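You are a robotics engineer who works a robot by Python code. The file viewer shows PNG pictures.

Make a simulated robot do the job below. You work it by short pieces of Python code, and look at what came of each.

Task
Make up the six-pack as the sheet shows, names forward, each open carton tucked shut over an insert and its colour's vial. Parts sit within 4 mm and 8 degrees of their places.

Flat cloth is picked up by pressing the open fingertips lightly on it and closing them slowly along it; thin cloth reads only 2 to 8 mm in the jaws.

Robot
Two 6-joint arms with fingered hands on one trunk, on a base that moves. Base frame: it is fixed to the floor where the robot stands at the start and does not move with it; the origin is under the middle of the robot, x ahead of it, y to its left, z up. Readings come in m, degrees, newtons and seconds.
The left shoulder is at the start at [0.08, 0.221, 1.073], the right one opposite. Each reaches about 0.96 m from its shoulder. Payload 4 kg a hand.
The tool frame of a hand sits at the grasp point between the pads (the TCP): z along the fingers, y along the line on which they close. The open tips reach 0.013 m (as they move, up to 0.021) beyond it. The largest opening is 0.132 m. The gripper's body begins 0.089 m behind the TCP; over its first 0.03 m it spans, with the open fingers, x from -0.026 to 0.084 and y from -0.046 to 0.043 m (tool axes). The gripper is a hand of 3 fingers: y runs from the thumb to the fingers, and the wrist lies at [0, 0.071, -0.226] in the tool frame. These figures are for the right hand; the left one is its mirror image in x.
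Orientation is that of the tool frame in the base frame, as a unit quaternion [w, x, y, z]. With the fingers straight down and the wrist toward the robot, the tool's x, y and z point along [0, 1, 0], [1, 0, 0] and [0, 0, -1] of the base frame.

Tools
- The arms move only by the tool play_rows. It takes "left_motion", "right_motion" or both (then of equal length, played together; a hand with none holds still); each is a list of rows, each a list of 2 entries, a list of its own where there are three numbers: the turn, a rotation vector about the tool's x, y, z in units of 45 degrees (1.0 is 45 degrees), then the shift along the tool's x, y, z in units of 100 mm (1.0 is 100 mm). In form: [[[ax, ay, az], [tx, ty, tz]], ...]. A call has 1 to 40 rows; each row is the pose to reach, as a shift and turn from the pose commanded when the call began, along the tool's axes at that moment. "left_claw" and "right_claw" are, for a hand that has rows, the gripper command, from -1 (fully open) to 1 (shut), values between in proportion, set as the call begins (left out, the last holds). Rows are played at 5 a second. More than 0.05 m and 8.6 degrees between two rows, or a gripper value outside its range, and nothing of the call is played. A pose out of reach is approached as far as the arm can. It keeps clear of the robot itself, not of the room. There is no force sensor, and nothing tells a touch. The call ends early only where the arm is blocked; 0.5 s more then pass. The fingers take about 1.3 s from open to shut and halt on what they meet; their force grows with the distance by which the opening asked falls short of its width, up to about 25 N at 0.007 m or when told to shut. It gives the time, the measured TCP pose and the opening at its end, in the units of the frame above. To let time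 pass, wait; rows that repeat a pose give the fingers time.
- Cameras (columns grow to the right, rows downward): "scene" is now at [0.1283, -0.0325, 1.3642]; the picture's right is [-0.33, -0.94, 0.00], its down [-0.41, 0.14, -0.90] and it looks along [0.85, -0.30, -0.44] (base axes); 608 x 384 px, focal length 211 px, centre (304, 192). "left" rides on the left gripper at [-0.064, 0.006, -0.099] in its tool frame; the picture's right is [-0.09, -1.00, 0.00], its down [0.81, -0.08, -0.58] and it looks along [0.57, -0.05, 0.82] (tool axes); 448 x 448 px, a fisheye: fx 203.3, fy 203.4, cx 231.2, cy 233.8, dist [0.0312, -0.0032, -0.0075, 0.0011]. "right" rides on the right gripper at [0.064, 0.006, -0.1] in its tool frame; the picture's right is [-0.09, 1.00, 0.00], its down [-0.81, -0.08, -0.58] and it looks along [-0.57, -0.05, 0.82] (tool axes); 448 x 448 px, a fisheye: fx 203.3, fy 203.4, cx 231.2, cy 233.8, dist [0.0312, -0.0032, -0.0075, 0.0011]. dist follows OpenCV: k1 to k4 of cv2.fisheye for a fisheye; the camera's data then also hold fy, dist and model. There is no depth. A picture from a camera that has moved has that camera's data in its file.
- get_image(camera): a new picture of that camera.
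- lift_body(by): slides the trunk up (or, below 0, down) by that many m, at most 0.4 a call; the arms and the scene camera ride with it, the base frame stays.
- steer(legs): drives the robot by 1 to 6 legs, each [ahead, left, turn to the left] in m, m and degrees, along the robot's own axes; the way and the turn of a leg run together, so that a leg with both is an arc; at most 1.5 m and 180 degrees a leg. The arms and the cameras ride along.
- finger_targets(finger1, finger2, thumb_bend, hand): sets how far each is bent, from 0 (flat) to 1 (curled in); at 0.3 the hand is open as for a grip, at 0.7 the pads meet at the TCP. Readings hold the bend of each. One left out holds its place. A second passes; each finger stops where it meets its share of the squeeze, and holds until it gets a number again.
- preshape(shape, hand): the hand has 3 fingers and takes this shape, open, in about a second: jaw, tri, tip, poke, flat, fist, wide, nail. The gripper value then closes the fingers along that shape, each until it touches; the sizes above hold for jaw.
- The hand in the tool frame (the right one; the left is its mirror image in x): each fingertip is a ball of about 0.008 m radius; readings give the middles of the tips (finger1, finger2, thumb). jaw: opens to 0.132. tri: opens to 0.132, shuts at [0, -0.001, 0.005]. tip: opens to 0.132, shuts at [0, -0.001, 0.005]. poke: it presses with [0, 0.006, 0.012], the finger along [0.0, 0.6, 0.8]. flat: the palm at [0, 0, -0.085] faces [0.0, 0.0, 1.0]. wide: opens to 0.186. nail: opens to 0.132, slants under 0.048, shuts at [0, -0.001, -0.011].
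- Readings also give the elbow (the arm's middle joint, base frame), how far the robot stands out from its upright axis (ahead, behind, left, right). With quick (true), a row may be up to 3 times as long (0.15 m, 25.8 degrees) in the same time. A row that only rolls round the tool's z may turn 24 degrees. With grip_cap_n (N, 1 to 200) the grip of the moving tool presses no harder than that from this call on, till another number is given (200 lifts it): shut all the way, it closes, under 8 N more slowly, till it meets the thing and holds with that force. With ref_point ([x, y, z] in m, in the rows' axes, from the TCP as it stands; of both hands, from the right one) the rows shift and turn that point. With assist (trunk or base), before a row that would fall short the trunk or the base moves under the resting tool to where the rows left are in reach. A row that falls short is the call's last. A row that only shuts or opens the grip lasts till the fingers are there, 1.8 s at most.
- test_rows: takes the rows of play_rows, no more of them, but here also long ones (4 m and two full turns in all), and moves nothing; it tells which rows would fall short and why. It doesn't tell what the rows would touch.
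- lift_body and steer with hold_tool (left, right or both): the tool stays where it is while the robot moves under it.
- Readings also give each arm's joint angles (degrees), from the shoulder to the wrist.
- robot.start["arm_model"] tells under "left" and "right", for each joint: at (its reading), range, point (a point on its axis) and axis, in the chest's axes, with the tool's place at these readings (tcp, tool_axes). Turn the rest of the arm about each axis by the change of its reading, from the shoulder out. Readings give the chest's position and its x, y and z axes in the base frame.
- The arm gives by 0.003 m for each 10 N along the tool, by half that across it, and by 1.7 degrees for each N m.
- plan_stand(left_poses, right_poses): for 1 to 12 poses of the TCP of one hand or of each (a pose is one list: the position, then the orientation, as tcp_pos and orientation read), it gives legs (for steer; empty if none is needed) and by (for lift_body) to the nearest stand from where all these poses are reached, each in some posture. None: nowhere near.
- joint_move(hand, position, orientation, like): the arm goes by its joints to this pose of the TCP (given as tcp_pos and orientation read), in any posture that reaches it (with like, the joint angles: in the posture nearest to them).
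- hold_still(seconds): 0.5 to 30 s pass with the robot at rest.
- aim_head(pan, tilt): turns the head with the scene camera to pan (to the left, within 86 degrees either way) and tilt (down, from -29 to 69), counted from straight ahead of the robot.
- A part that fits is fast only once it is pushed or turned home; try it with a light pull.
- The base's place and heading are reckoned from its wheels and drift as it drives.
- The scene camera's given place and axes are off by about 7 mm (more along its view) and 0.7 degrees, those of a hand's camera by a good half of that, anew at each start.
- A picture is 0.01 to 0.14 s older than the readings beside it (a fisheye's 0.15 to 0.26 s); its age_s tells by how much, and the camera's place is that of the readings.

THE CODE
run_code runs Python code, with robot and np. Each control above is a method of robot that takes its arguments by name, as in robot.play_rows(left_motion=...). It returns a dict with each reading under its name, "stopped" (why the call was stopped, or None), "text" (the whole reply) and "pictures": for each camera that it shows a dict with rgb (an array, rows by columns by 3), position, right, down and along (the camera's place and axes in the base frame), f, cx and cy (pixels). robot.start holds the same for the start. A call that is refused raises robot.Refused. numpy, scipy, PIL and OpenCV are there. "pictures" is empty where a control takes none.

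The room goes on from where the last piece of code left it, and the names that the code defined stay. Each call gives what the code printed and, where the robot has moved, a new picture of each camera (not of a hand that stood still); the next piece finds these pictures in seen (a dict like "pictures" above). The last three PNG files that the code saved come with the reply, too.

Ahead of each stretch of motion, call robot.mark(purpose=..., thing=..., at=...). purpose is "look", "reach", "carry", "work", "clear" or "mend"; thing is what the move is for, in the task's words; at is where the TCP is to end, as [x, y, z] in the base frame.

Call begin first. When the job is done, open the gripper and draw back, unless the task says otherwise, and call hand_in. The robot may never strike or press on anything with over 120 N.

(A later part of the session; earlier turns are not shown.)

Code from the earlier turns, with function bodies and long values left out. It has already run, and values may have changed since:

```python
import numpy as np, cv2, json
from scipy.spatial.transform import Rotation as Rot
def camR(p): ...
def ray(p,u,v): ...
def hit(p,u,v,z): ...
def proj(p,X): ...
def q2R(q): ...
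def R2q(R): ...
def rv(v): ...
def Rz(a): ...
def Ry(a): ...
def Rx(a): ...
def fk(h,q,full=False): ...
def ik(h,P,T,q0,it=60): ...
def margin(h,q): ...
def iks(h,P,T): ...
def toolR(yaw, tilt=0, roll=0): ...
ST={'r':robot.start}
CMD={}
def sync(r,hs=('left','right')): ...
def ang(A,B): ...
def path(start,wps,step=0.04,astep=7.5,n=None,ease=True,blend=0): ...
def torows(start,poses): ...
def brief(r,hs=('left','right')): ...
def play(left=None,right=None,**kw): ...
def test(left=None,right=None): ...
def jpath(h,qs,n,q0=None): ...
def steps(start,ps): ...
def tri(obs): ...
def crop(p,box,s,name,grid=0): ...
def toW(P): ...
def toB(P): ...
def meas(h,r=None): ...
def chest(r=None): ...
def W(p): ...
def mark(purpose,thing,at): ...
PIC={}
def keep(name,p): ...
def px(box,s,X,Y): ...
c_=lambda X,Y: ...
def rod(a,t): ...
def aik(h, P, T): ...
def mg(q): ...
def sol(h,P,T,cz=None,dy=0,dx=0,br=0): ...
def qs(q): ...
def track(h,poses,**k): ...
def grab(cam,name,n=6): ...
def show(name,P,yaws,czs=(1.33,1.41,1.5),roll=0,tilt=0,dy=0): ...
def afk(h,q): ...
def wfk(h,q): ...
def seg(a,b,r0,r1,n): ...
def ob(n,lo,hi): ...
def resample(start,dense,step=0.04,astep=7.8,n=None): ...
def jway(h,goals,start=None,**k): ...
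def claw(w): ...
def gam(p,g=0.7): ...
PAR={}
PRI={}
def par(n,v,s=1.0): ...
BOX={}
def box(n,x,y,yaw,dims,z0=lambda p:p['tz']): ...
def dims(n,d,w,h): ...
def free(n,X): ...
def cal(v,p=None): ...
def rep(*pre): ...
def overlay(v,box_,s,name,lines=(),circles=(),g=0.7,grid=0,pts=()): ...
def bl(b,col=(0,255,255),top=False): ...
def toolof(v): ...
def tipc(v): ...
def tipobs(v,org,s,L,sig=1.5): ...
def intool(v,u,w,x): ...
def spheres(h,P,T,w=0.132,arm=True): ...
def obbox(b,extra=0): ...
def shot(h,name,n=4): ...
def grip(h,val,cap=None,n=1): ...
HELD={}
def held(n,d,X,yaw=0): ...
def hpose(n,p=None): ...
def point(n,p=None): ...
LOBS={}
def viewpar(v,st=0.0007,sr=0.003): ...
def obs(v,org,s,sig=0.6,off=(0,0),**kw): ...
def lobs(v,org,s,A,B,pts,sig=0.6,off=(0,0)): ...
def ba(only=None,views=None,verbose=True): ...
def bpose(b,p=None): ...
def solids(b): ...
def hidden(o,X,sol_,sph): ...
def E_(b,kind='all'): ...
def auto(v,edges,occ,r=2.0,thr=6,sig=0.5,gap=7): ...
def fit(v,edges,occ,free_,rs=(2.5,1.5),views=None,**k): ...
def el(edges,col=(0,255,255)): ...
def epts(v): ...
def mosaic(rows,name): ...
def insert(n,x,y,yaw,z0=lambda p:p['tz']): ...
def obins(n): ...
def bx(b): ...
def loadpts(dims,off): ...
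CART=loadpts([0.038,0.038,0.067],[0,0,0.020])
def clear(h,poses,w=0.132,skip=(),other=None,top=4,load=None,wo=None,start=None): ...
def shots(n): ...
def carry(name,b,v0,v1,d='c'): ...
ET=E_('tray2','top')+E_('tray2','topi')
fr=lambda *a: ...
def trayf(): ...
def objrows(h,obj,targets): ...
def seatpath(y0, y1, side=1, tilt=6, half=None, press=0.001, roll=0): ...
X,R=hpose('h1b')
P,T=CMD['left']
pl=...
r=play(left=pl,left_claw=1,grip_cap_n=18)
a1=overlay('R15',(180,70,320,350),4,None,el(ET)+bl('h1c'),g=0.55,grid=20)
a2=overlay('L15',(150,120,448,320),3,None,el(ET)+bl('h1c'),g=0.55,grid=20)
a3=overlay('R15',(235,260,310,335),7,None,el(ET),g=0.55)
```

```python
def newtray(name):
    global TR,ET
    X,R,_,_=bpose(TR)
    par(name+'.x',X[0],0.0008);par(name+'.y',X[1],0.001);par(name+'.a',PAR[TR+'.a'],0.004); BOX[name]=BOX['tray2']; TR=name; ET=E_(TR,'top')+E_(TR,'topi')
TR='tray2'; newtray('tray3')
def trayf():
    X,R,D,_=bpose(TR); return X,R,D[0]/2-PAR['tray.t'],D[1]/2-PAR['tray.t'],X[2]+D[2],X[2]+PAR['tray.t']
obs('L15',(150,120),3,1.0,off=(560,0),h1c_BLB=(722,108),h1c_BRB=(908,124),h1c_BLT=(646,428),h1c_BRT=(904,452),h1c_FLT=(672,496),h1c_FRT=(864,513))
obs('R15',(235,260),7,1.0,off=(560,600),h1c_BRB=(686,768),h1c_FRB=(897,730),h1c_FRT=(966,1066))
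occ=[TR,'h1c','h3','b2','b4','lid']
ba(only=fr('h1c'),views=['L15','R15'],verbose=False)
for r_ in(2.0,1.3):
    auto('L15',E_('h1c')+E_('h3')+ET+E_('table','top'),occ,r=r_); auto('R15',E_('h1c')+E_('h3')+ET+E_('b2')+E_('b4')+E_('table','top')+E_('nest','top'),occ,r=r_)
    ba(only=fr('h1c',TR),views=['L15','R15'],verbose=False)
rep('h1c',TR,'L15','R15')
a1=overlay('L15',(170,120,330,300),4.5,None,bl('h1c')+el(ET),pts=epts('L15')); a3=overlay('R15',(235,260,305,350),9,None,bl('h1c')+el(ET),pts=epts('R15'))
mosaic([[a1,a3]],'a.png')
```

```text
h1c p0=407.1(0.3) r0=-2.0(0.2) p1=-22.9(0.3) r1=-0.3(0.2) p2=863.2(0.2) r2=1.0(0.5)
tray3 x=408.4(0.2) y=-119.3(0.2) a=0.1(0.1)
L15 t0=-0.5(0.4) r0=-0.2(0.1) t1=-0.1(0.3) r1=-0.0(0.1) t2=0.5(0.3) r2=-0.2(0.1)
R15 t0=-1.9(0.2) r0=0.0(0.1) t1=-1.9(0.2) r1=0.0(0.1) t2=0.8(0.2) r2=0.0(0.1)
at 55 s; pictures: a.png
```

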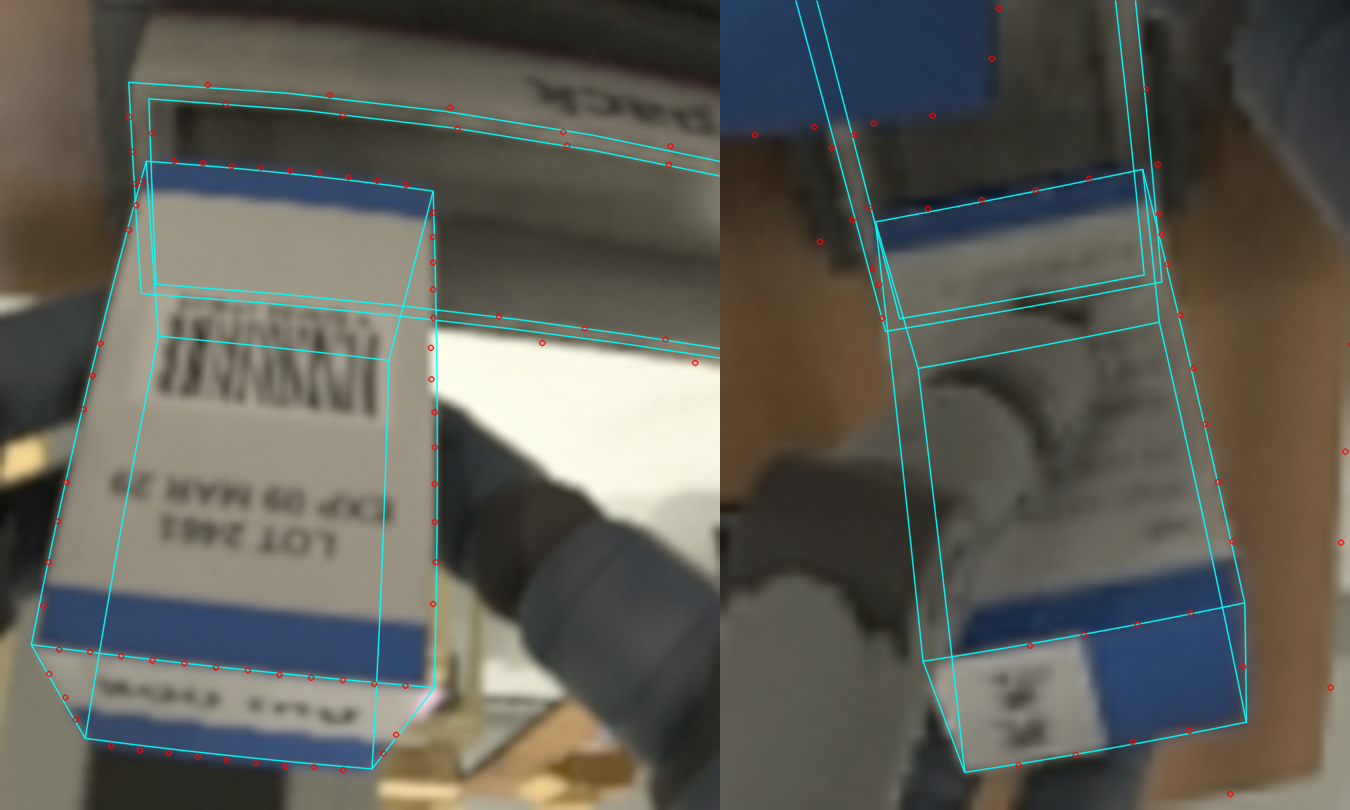

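```python
def edgepose(gap,dz,t,y,side,half=None):
    X,R,hx,hy,zr,zf=trayf(); half=half or PAR['c.d']/2
    Rd=R@Ry(side*t); E=X+R@[side*(hx-gap),y,0]; E[2]=zr+dz
    return E-Rd@[side*half,0,0],Rd
hy=trayf()[3]; yend=hy-PAR['c.w']/2
pl=objrows('left',hpose('h1c'),[edgepose(0.002,0.006,4,yend-0.003,-1),edgepose(0.0025,0.001,8.5,yend-0.003,-1),edgepose(0.0025,-0.0025,9,yend-0.003,-1)])
print(edgepose(0.0025,-0.0025,9,yend-0.003,-1)[0])
mark('carry','blue carton',pl[-1][0]-[0,0,0.018])
r=play(left=pl); shots(16)
def refit(new,old,n0,n1,h,extra=(),others=(),rs=(3,1.5)):
    c='L' if h=='left' else 'R'
    carry(new,old,c+str(n0),c+str(n1),HELD.get(old,'c')); V=['L%d'%n1,'R%d'%n1]; V=[v for v in V if v in PIC]
    occ=[TR,new]+list(extra)+list(others)
    for r_ in rs:
        for v in V: auto(v,E_(new)+ET+E_('table','top')+[e for b in list(extra)+list(others) for e in E_(b)],occ,r=r_)
        ba(only=fr(new,*others),views=V,verbose=False)
    rep(new,*others)
def gaps(b):
    X,R,hx,hy,zr,zf=trayf()
    print({c:np.round((R.T@(point(b+'.'+c)-X)-[hx*(1 if c[0]=='B' else -1),0,zr-X[2]])*1000,1).tolist() for c in('FLB','FRB','BLB','BRB')})
refit('h1d','h1c',15,16,'left',extra=['h3','b2','b4']); gaps('h1d')
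a1=overlay('L16',(170,120,330,300),4.5,None,bl('h1d')+el(ET),pts=epts('L16')); a3=overlay('R16',(235,250,305,340),9,None,bl('h1d')+el(ET),pts=epts('R16'))
mosaic([[a1,a3]],'a.png')
```

```text
[ 0.4096 -0.0244  0.852 ]
t 55.7 stopped None chest [0.2798, -0.0056, 1.4686]
  left [ 0.4057 -0.0246  0.8856] err mm [ 0.  -0.3 -0.5] deg 0.2 w 0.0305 q [-25.0, 8.4, 0.0, 87.9, 40.7, -93.1, 124.7]
h1d p0=410.1(0.2) r0=-0.2(0.3) p1=-24.6(0.3) r1=-9.0(0.2) p2=851.0(0.2) r2=0.9(0.5)
{'FLB': [2.8, 113.5, -3.5], 'FRB': [3.3, 75.3, -3.3], 'BLB': [0.7, 114.0, 2.4], 'BRB': [1.2, 75.9, 2.6]}
at 56 s; pictures: scene, left, a.png
```

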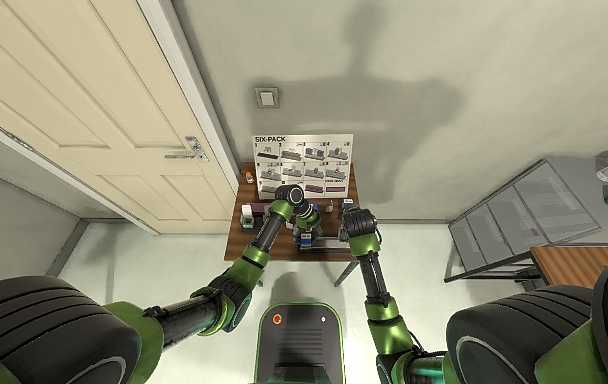

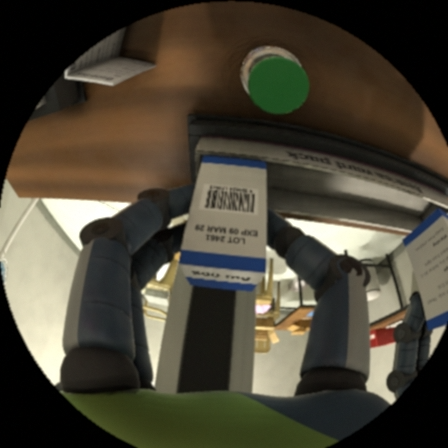

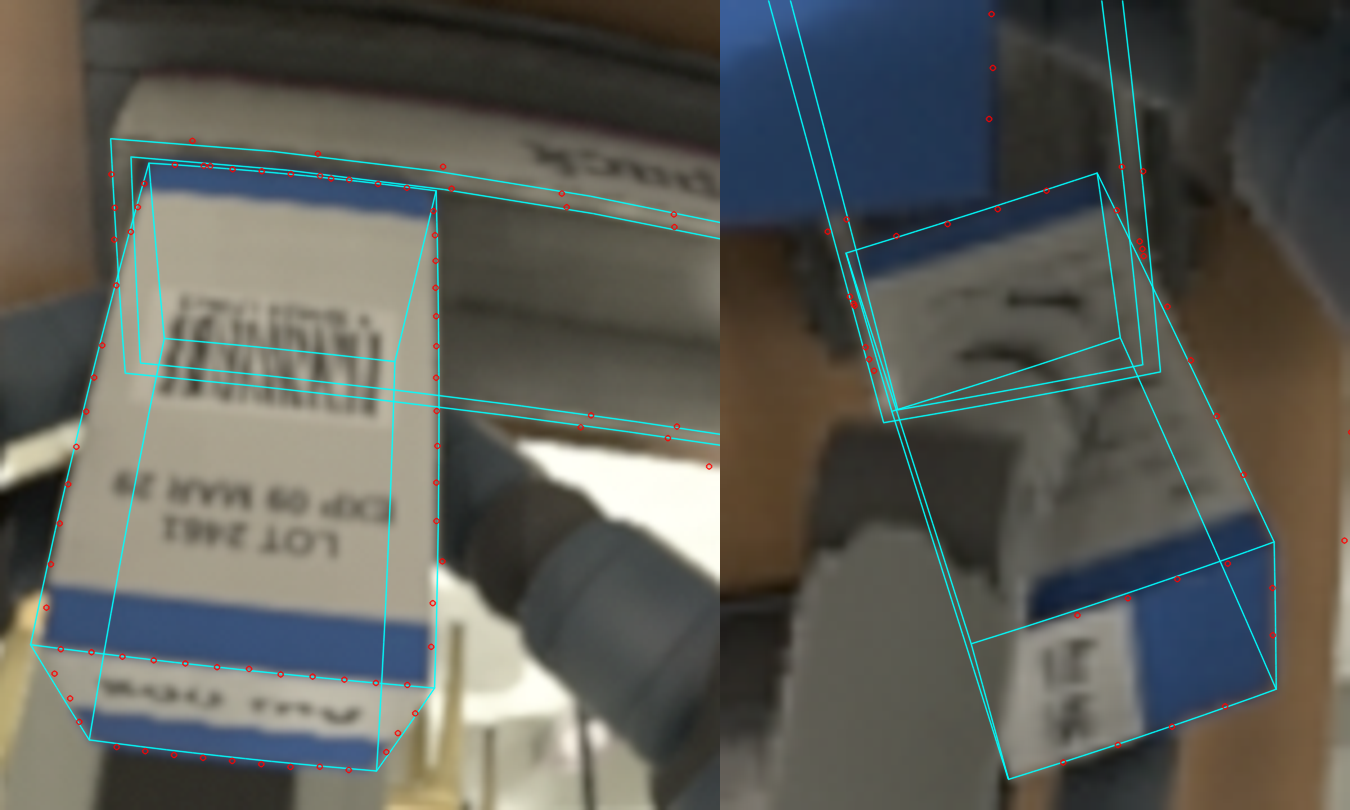

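```python
y0=yend-0.003
pl=objrows('left',hpose('h1d'),[edgepose(0.0004,-0.0025,9,y0,-1),edgepose(0.0002,-0.0025,8.5,y0,-1),edgepose(0.0002,-0.0035,5,y0,-1),edgepose(0.0003,-0.0058,2.5,y0,-1)])
r=play(left=pl); shots(17)
refit('h1e','h1d',16,17,'left',extra=['h3','b2','b4']); gaps('h1e')
a1=overlay('L17',(170,120,330,300),4.5,None,bl('h1e')+el(ET)); a3=overlay('R17',(235,250,305,340),9,None,bl('h1e')+el(ET))
mosaic([[a1,a3]],'a.png')
```

```text
t 56.9 stopped None chest [0.2804, -0.0053, 1.469]
  left [ 0.4067 -0.024   0.8817] err mm [-0.5  0.2 -0.1] deg 0.3 w 0.0305 q [-23.9, 12.1, 0.0, 81.0, 43.3, -96.4, 125.2]
h1e p0=404.1(0.3) r0=0.0(0.3) p1=-23.6(0.3) r1=-2.1(0.3) p2=846.4(0.2) r2=0.4(0.6)
{'FLB': [-3.3, 114.7, -5.8], 'FRB': [-3.1, 76.5, -5.8], 'BLB': [-4.9, 114.9, -4.4], 'BRB': [-4.8, 76.7, -4.4]}
at 57 s; pictures: scene, left, a.png
```

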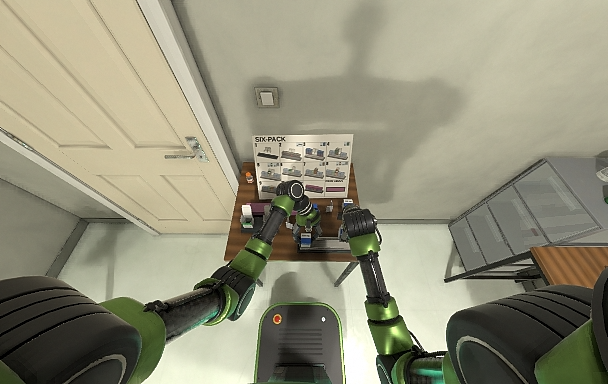

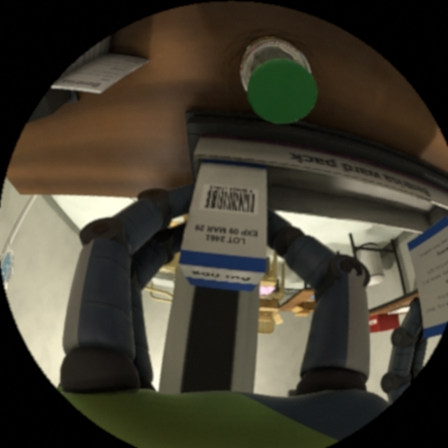

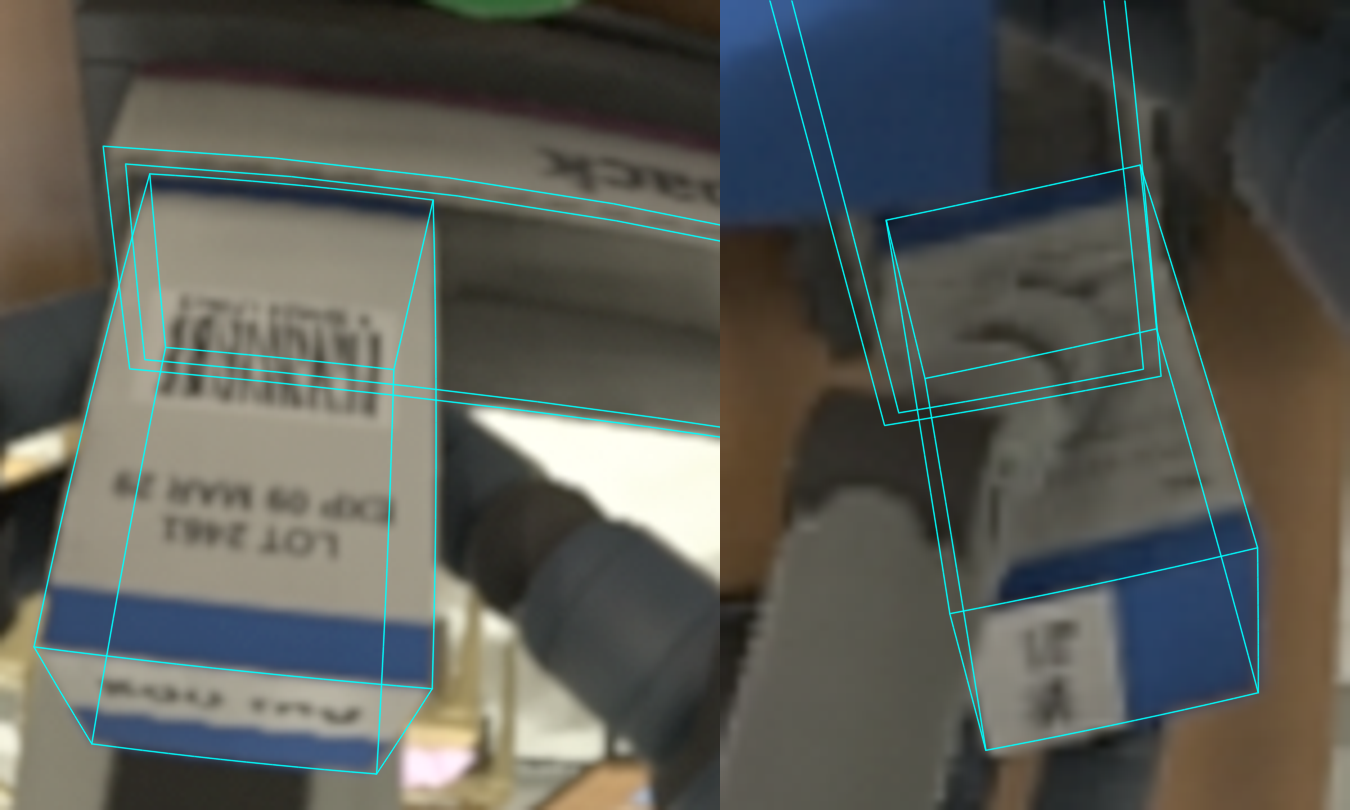

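```python
cur=edgepose(0.0003,-0.0058,2.5,y0,-1)
pl=objrows('left',cur,[edgepose(0.0007,-0.010,0.5,yend-0.0015,-1),edgepose(0.0008,-0.015,0,yend-0.0003,-1),edgepose(0.0008,-0.0185,0,yend,-1)])
r=play(left=pl); shots(18)
print(np.abs(PIC['L18']['rgb'][230:290,185:265].astype(float)-PIC['L17']['rgb'][230:290,185:265]).mean())
mark('clear','blue carton',CMD['left'][0])
r=play(left=[CMD['left']]*2,left_claw=claw(0.06)); shots(19)
par('s1.x',0.4082,0.002);par('s1.y',-0.1193+yend,0.002);par('s1.a',0.002,0.03); INZ=lambda p:p['tz']+p['nz']+p['tray.t']; BOX['s1']=('c',INZ)
mosaic([[overlay('L18',(150,110,330,300),3.5,None,el(ET)),overlay('L19',(150,110,330,300),3.5,None,bl('s1')+el(ET))],[overlay('R19',(225,240,315,340),6,None,bl('s1')+el(ET))]],'a.png')
```

```text
t 58.1 stopped None chest [0.2794, -0.006, 1.4682]
  left [ 0.4098 -0.0221  0.8707] err mm [ 0.6 -0.9  2.4] deg 0.4 w 0.0304 q [-22.9, 14.4, 0.0, 75.2, 44.2, -96.2, 124.0]
9.612708333333334
t 59.5 stopped None chest [0.2803, -0.005, 1.4677]
  left [ 0.4091 -0.0199  0.8682] err mm [-0.1  1.3 -0.1] deg 0.2 w 0.0598 q [-22.9, 14.2, 0.0, 75.1, 44.2, -96.1, 123.7]
at 60 s; pictures: scene, left, a.png
```

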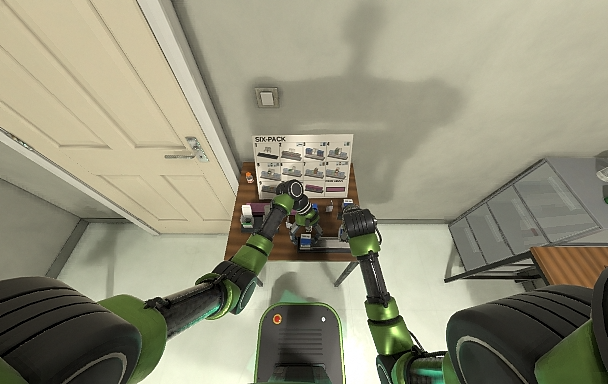

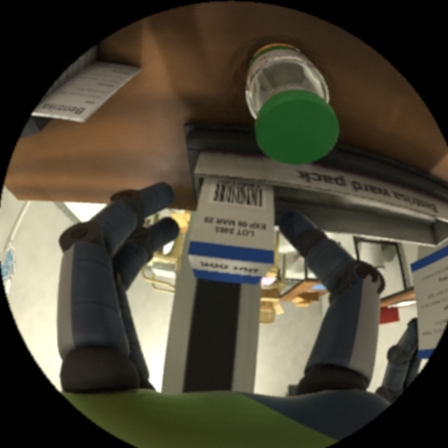

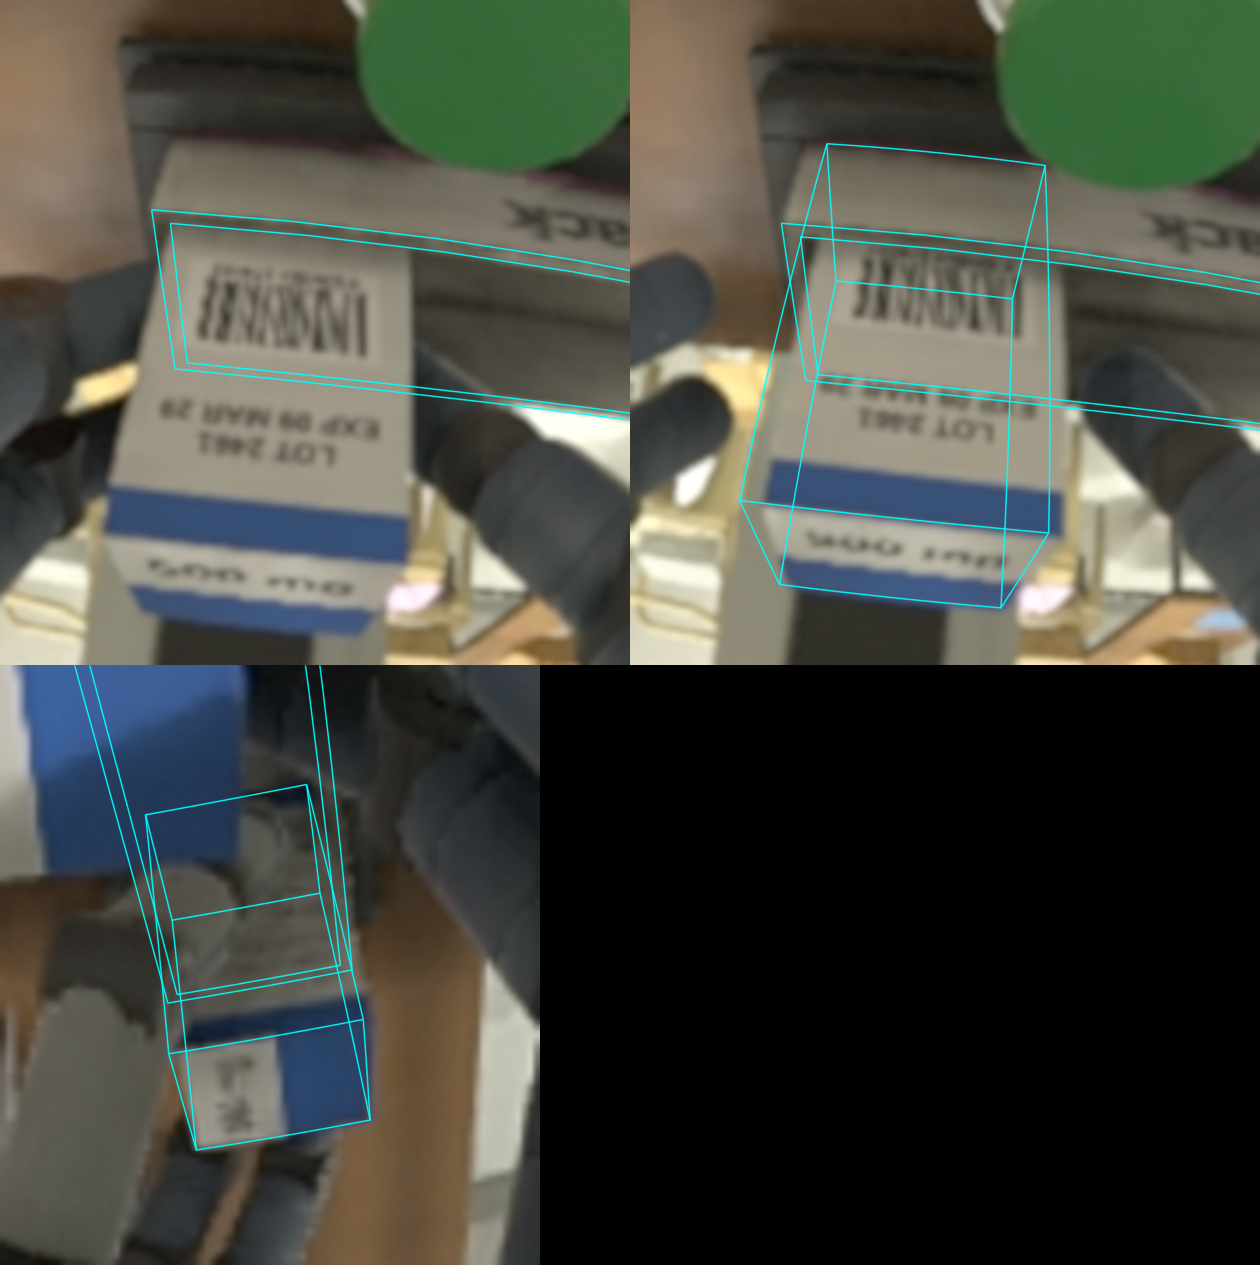

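```python
for r_ in(6,3,1.5):
    for v in('L19','R19'): auto(v,E_('s1','tv')+ET+E_('h3'),[TR,'s1','h3'],r=r_)
    ba(only=fr('s1'),views=['L19','R19'],verbose=False)
rep('s1'); obbox('s1')
P,T=CMD['left']
up=[(P+[0,0,0.012],T),(P+[0,0.001,0.03],Ry(-3)@T),(P+[0,0.004,0.05],Ry(-9)@T)]
WL=(np.array([0.545,0.085,0.985]),toolR(262,12))
pl=up+jway('left',[[-14,0,0,115,22,-85,70],[-14,5,0,105,-10,-90,-20],WL],start=up[-1],astep=8.3)
y2=PAR['s1.y']-0.0382-0.004; print(y2)
X3,R3_=hpose('h3'); tgt=edgepose(0.002,0.008,4,y2-PAR[TR+'.y'],1)
GR=objrows('right',(X3,R3_),[tgt])[0]; print(GR[0])
pr=[CMD['right']]*4+path(CMD['right'],[(GR[0]+[0.002,-0.02,0.02],GR[1]),GR],step=0.014,blend=1.5)
clear('left',pl,w=0.062,skip=('table',),other=pr,top=6); clear('right',pr,w=0.036,load=CART,skip=('table',),other=pl)
for p in pl[::3]: print(p[0],qs(sol('left',*p)))
```

```text
s1 x=407.3(0.3) y=-23.5(0.2) a=-1.4(0.5)
-0.06571241237793636
[ 0.4118 -0.0648  0.9127]
left rows 34 step 0.030 8.1 margin 0 dq 9 | s1 8mm r1 th; tray2 15mm r0 th; orangelid 23mm r7 f; nest 33mm r0 f; gvial 40mm r4 th; ins1A 42mm r0 f
right rows 14 step 0.013 1.4 margin 13 dq 2 | s1 3mm r13 LOAD; tray2 6mm r13 LOAD; nest 26mm r13 LOAD; gvial 34mm r13 th
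[ 0.4092 -0.0212  0.8803] [-23, 14, 77, 44, -98, 125] m17
[ 0.4233 -0.0105  0.9202] [-23, 8, 95, 40, -97, 123] m18
[0.4926 0.031  0.9473] [-19, 4, 105, 34, -91, 104] m24
[0.5487 0.0774 0.9936] [-15, 1, 113, 27, -86, 84] m29
[0.5841 0.0999 1.0228] [-14, 0, 115, 19, -85, 62] m30
[0.6083 0.1046 1.0334] [-14, 1, 113, 11, -86, 39] m29
[0.6236 0.1009 1.0303] [-14, 2, 110, 3, -87, 17] m28
[0.629  0.094  1.0152] [-14, 4, 107, -5, -89, -6] m26
[0.6236 0.0891 0.9945] [-14, 6, 104, -13, -91, -28] m24
[0.6056 0.0852 0.976 ] [-15, 9, 101, -19, -97, -51] m18
[0.5756 0.0844 0.9717] [-17, 14, 97, -26, -106, -73] m9
[0.545 0.085 0.985] [-19, 19, 94, -31, -115, -92] m0
at 60 s; pictures: none, as the robot has not moved
```

```python
WL=(np.array([0.575,0.06,0.965]),toolR(262,16))
pl=up+jway('left',[[-14,0,0,115,22,-85,70],[-15,7,0,103,-10,-90,-20],WL],start=up[-1],astep=8.4)
clear('left',pl,w=0.062,skip=('table',),other=pr,top=6); print(qs(sol('left',*WL)))
mark('carry','blue carton',GR[0]-[0,0,0.03])
r=play(left=pl,right=pr); shots(20)
refit('h3b','h3',13,20,'right',extra=['s1','b2','b4']); gaps('h3b')
a1=overlay('L20',(0,0,448,448),2,None,bl('h3b')+el(ET)+bl('b2')); a3=overlay('R20',(170,130,310,330),4.5,None,bl('h3b')+el(ET)+bl('s1'),pts=epts('R20'))
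mosaic([[a1,a3]],'a.png')
```

```text
left rows 33 step 0.031 8.3 margin 5 dq 9 | s1 8mm r1 th; tray2 15mm r0 th; orangelid 21mm r7 f; nest 33mm r0 f; gvial 39mm r4 th; ins1A 42mm r0 f
[-18, 23, 84, -25, -110, -88] m5
t 66.6 stopped None chest [0.2802, -0.0049, 1.4694]
  left [0.5759 0.0614 0.9647] err mm [ 0.9  1.4 -0.3] deg 0.2 w 0.0598 q [-18.5, 22.8, 0.0, 84.5, -25.2, -109.9, -87.4]
  right [ 0.411  -0.0663  0.9128] err mm [-0.7 -1.5  0.1] deg 0.4 w 0.0341 q [-29.4, -9.3, 0.0, 114.4, -16.6, -74.0, -151.1]
h3b p0=407.7(0.3) r0=2.8(0.3) p1=-65.1(0.3) r1=3.2(0.4) p2=858.8(0.5) r2=1.2(0.4)
{'FLB': [-0.0, 72.9, 9.2], 'FRB': [0.6, 34.8, 7.4], 'BLB': [-1.7, 73.6, 7.2], 'BRB': [-1.0, 35.5, 5.3]}
at 67 s; pictures: scene, right, left, a.png
```

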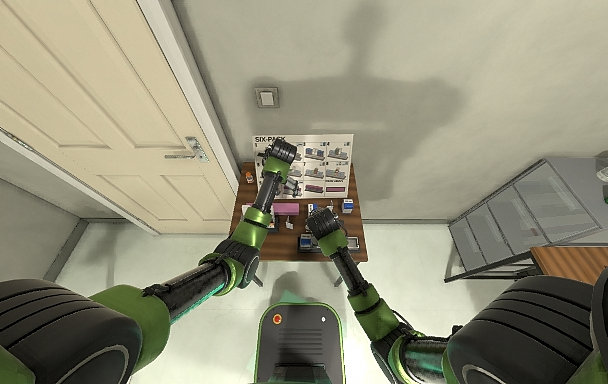

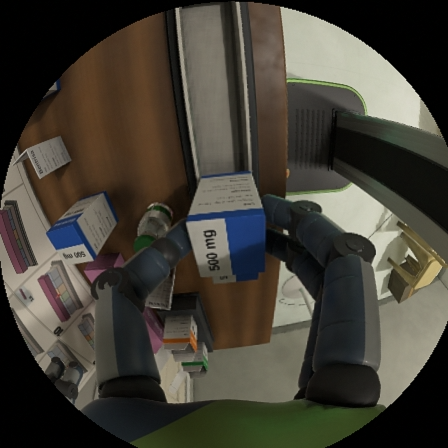

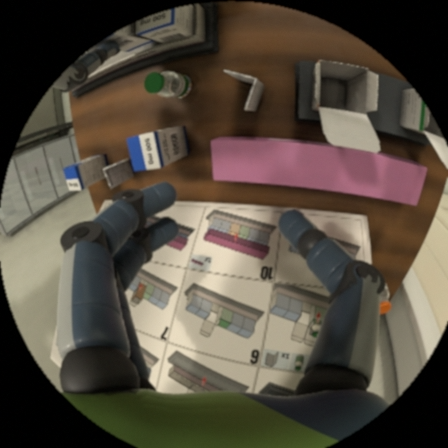

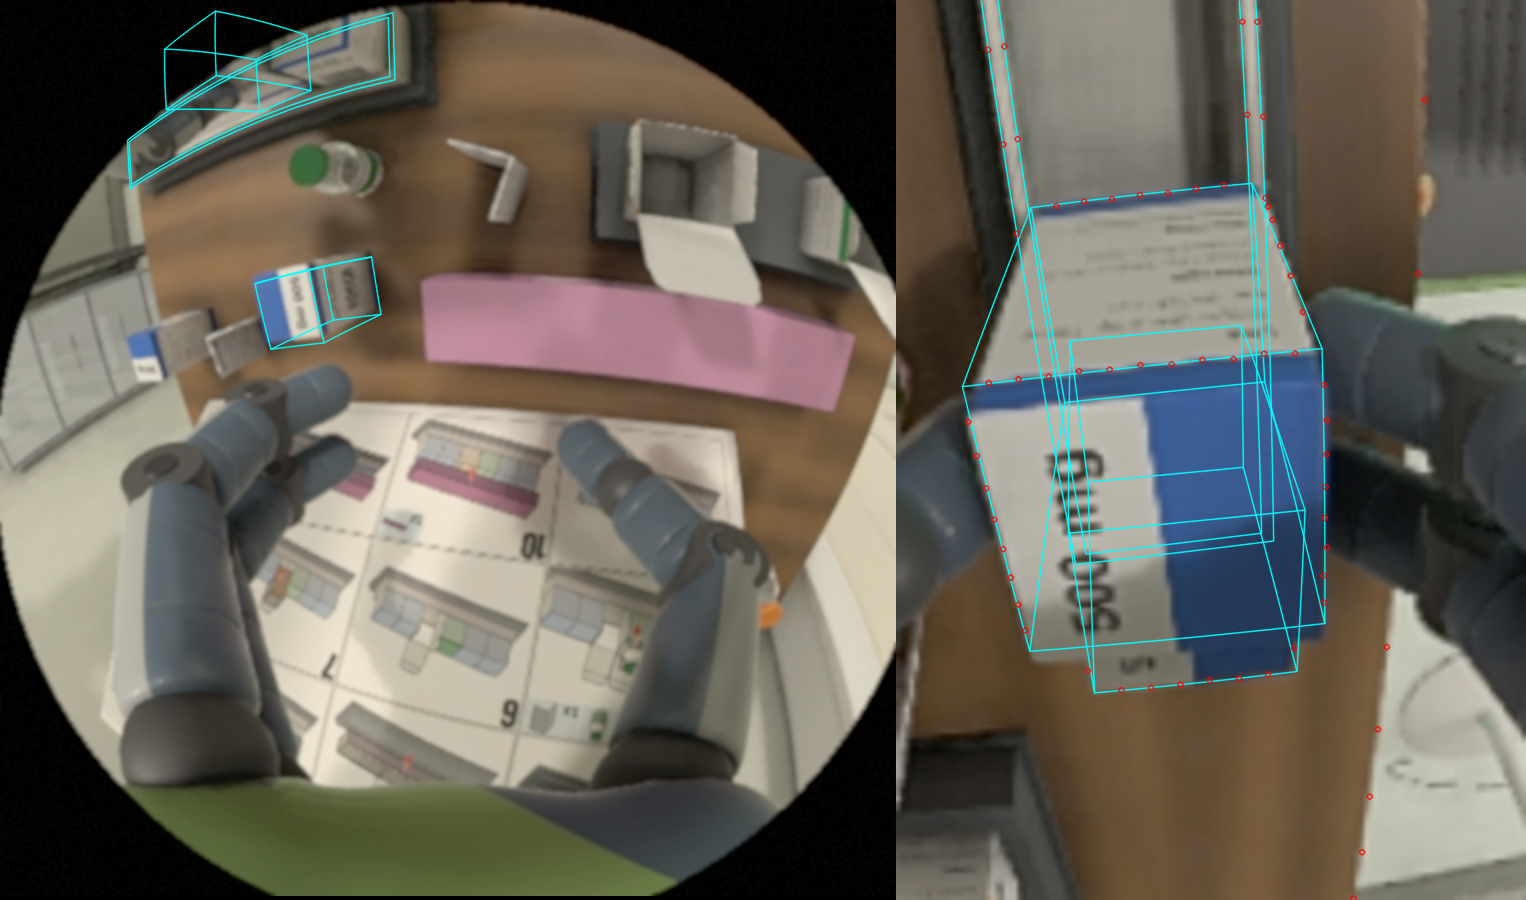

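```python
def setheld(name,X1,R1,d='c',st=0.003,sr=0.04):
    rv_=Rot.from_matrix(R1).as_rotvec()
    for k in range(3): PAR.pop(f'{name}.p{k}',None); PAR.pop(f'{name}.r{k}',None); par(f'{name}.p{k}',X1[k],st); par(f'{name}.r{k}',rv_[k],sr)
    HELD[name]=d
def carry(name,b,v0,v1,**k):
    c0,c1=cal(v0),cal(v1); T0,T1=camR(c0),camR(c1); X,R,_,d=bpose(b)
    setheld(name,c1['position']+T1@T0.T@(X-c0['position']),T1@T0.T@R,d,**k)
def refit(new,old,n0,n1,h,extra=(),rs=(1.5,1.2),kind='all',both=True,**k):
    c='L' if h=='left' else 'R'; v0,v1=c+str(n0),c+str(n1); V=[v for v in(['L%d'%n1,'R%d'%n1] if both else [v1]) if v in PIC]
    for v in V:
        LOBS.pop(v,None)
        for kk in range(3):
            for t in 'tr':
                if f'{v}.{t}{kk}' in PAR: PAR[f'{v}.{t}{kk}']=0
    occ=[TR,new]+list(extra); Es=ET+E_('table','top')+[e for b in extra for e in E_(b)]
    for r_ in(3,1.5):
        carry(new,old,v0,v1,**k)
        for v in V: auto(v,Es,occ,r=r_)
        ba(only=fr(),views=V,verbose=False)
    carry(new,old,v0,v1,**k); X0,R0=hpose(new)
    for r_ in rs:
        for v in V: auto(v,E_(new,kind),occ,r=r_)
        ba(only=fr(new),views=V,verbose=False)
    X,R=hpose(new); print('refine moved',np.round((X-X0)*1000,1),'deg',np.round(np.degrees(Rot.from_matrix(R@R0.T).as_rotvec()),1)); rep(new)
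refit('h3b','h3',13,20,'right',extra=['s1','b2','b4']); gaps('h3b')
a3=overlay('R20',(170,130,310,300),6,None,bl('h3b')+el(ET),pts=epts('R20'))
mosaic([[a3]],'a.png')
```

```text
refine moved [ 0.4  0.3 -0.7] deg [-0.  -0.1  0.2]
h3b p0=407.0(0.3) r0=0.2(0.2) p1=-65.1(0.3) r1=3.8(0.3) p2=859.0(0.4) r2=0.7(0.4)
{'FLB': [-0.6, 73.1, 8.8], 'FRB': [-0.2, 34.9, 8.7], 'BLB': [-2.2, 73.5, 6.4], 'BRB': [-1.9, 35.3, 6.2]}
at 67 s; pictures: a.png
```

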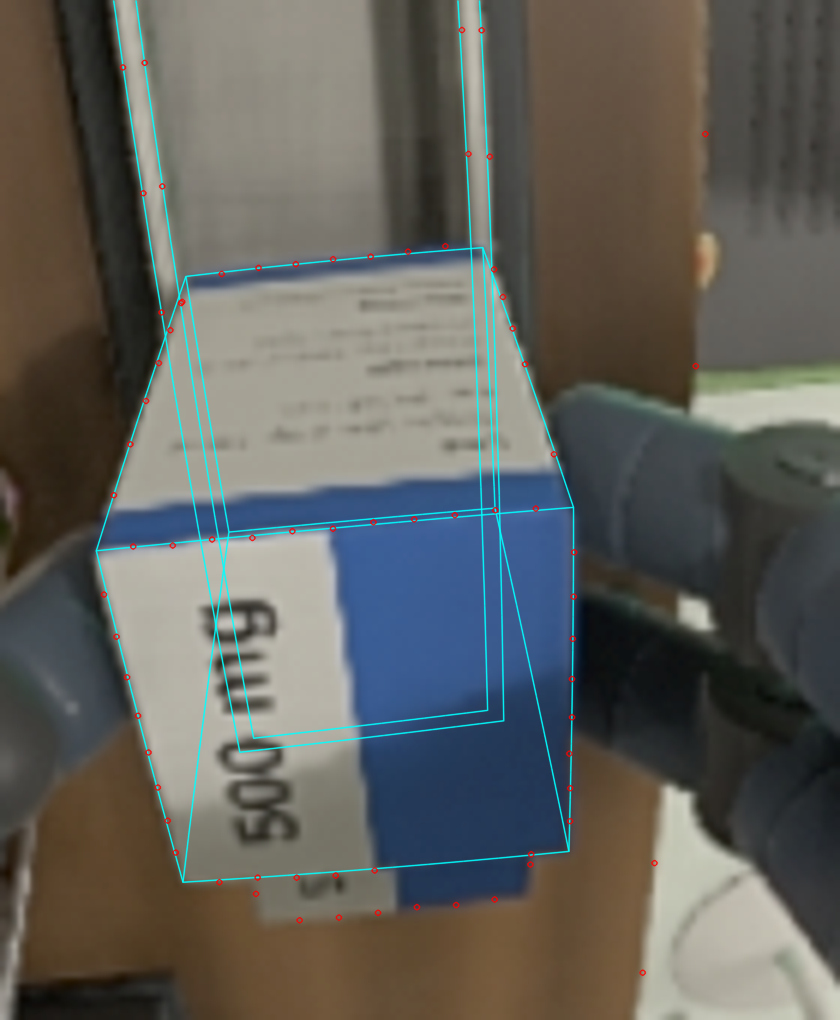

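```python
def dipposes(y0,side,t=9):
    return [edgepose(0.0025,0.001,t*0.9,y0,side),edgepose(0.0025,-0.002,t,y0,side),edgepose(0.0012,-0.0023,t,y0,side),edgepose(0.0001,-0.0023,t*0.95,y0,side),edgepose(0.0001,-0.0025,t*0.8,y0,side),edgepose(0.0001,-0.0038,t*0.5,y0,side),edgepose(0.0002,-0.0062,2.3,y0,side)]
y0=y2-PAR[TR+'.y']
D=dipposes(y0,1); pr=objrows('right',hpose('h3b'),D); clear('right',pr,w=0.036,skip=('table',))
mark('carry','blue carton',pr[-1][0]-[0,0,0.018])
r=play(right=pr); shots(21)
def same(v0,v1,box_=(180,165,275,285),s=4.2):
    a,b=[PIC[v]['rgb'][box_[1]:box_[3],box_[0]:box_[2]] for v in(v0,v1)]
    return np.hstack([crop(gam(PIC[v]),(box_[0]-15,box_[1]-30,box_[2]+15,box_[3]+10),s,None,20) for v in(v0,v1)])
refit('h3c','h3b',20,21,'right',extra=['s1','b2','b4'],kind='tv'); gaps('h3c')
mosaic([[same('R20','R21',s=5.5)]],'a.png')
```

```text
right rows 7 step 0.006 4.4 margin 19 dq 3 | s1 3mm r6 f; gvial 25mm r3 th; tray2 35mm r6 th; nest 53mm r6 th
t 68.3 stopped None chest [0.2791, -0.0058, 1.4686]
  right [ 0.4108 -0.0651  0.8994] err mm [-1.4  0.1 -0.5] deg 0.2 w 0.0341 q [-30.3, -10.0, 0.0, 112.5, -18.9, -71.0, -148.4]
refine moved [-0.  -0.2  0.1] deg [-0.1  0.   0.2]
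h3c p0=408.4(0.3) r0=-0.2(0.4) p1=-64.9(0.5) r1=3.0(0.3) p2=847.1(0.3) r2=0.0(0.4)
{'FLB': [1.1, 73.6, -3.5], 'FRB': [1.0, 35.4, -3.3], 'BLB': [-0.6, 73.5, -5.4], 'BRB': [-0.7, 35.3, -5.3]}
at 68 s; pictures: scene, right, a.png
```

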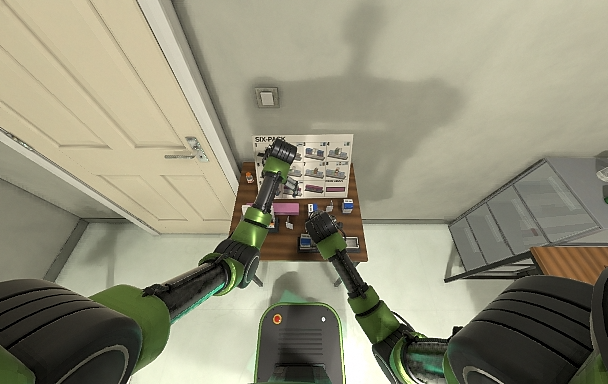

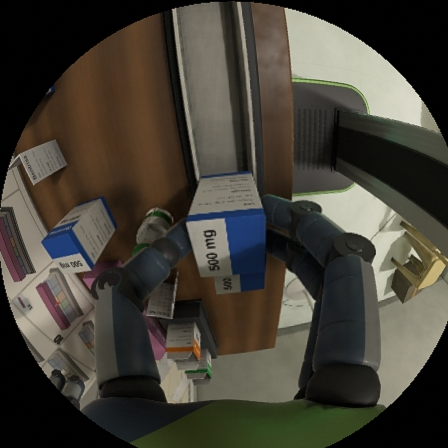

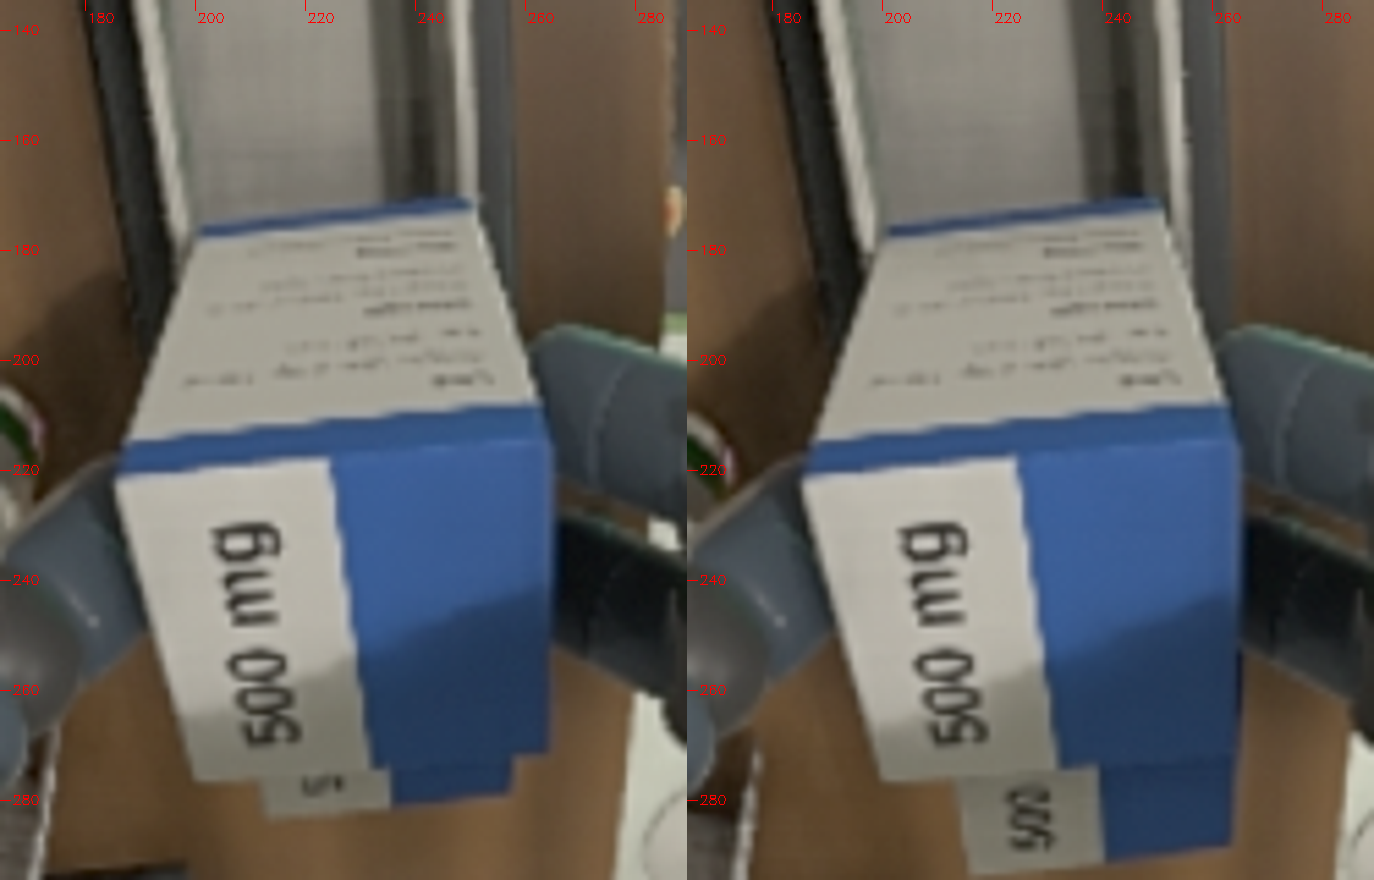

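```python
hx=trayf()[2]; g0=hx-PAR['c.d']/2; depth=trayf()[5]-trayf()[4]; print(g0,depth)
y1=yend-PAR['c.w']+0.0006
pr=objrows('right',hpose('h3c'),[edgepose(g0,-0.011,0.6,y0+0.001,1),edgepose(g0,-0.018,0,y0+0.003,1),edgepose(g0,depth+0.002,0,y1-0.001,1),edgepose(g0,depth+0.001,0,y1,1),edgepose(g0,depth-0.0003,0,y1,1)])
r=play(right=pr); shots(22)
mark('clear','blue carton',CMD['right'][0])
r=play(right=[CMD['right']]*2,right_claw=claw(0.06)); shots(23)
par('s2.x',0.4082,0.002);par('s2.y',-0.1193+y1,0.002);par('s2.a',0.002,0.03); BOX['s2']=('c',INZ)
par('s1b.x',0.408,0.002);par('s1b.y',-0.1193+yend,0.002);par('s1b.a',0.002,0.03); BOX['s1b']=('c',INZ)
for r_ in(3,1.5):
    auto('R23',E_('s1b','tv')+E_('s2','tv')+ET+E_('b2')+E_('table','top'),[TR,'s1b','s2','b2'],r=r_); ba(only=fr('s1b','s2'),views=['R23'],verbose=False)
rep('s1b','s2')
mosaic([[same('R21','R22',s=4),overlay('R23',(165,135,290,330),3.2,None,bl('s1b')+bl('s2')+el(ET))]],'a.png')
```

```text
0.0008017538088864358 -0.02363227033349058
t 69.8 stopped None chest [0.2792, -0.0057, 1.4687]
  right [ 0.4073 -0.0603  0.8806] err mm [-1.9 -0.8  0.1] deg 0.2 w 0.0341 q [-32.4, -11.9, 0.0, 110.5, -22.0, -65.2, -144.3]
t 71.1 stopped None chest [0.2794, -0.0058, 1.4686]
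  right [ 0.4072 -0.0606  0.8801] err mm [-2.  -1.1 -0.4] deg 0.2 w 0.0591 q [-32.4, -12.0, 0.0, 110.5, -22.0, -65.1, -144.3]
s1b x=407.9(0.2) y=-21.3(0.4) a=0.1(0.7)
s2 x=408.3(0.2) y=-59.3(0.3) a=0.4(0.4)
at 71 s; pictures: scene, right, a.png
```

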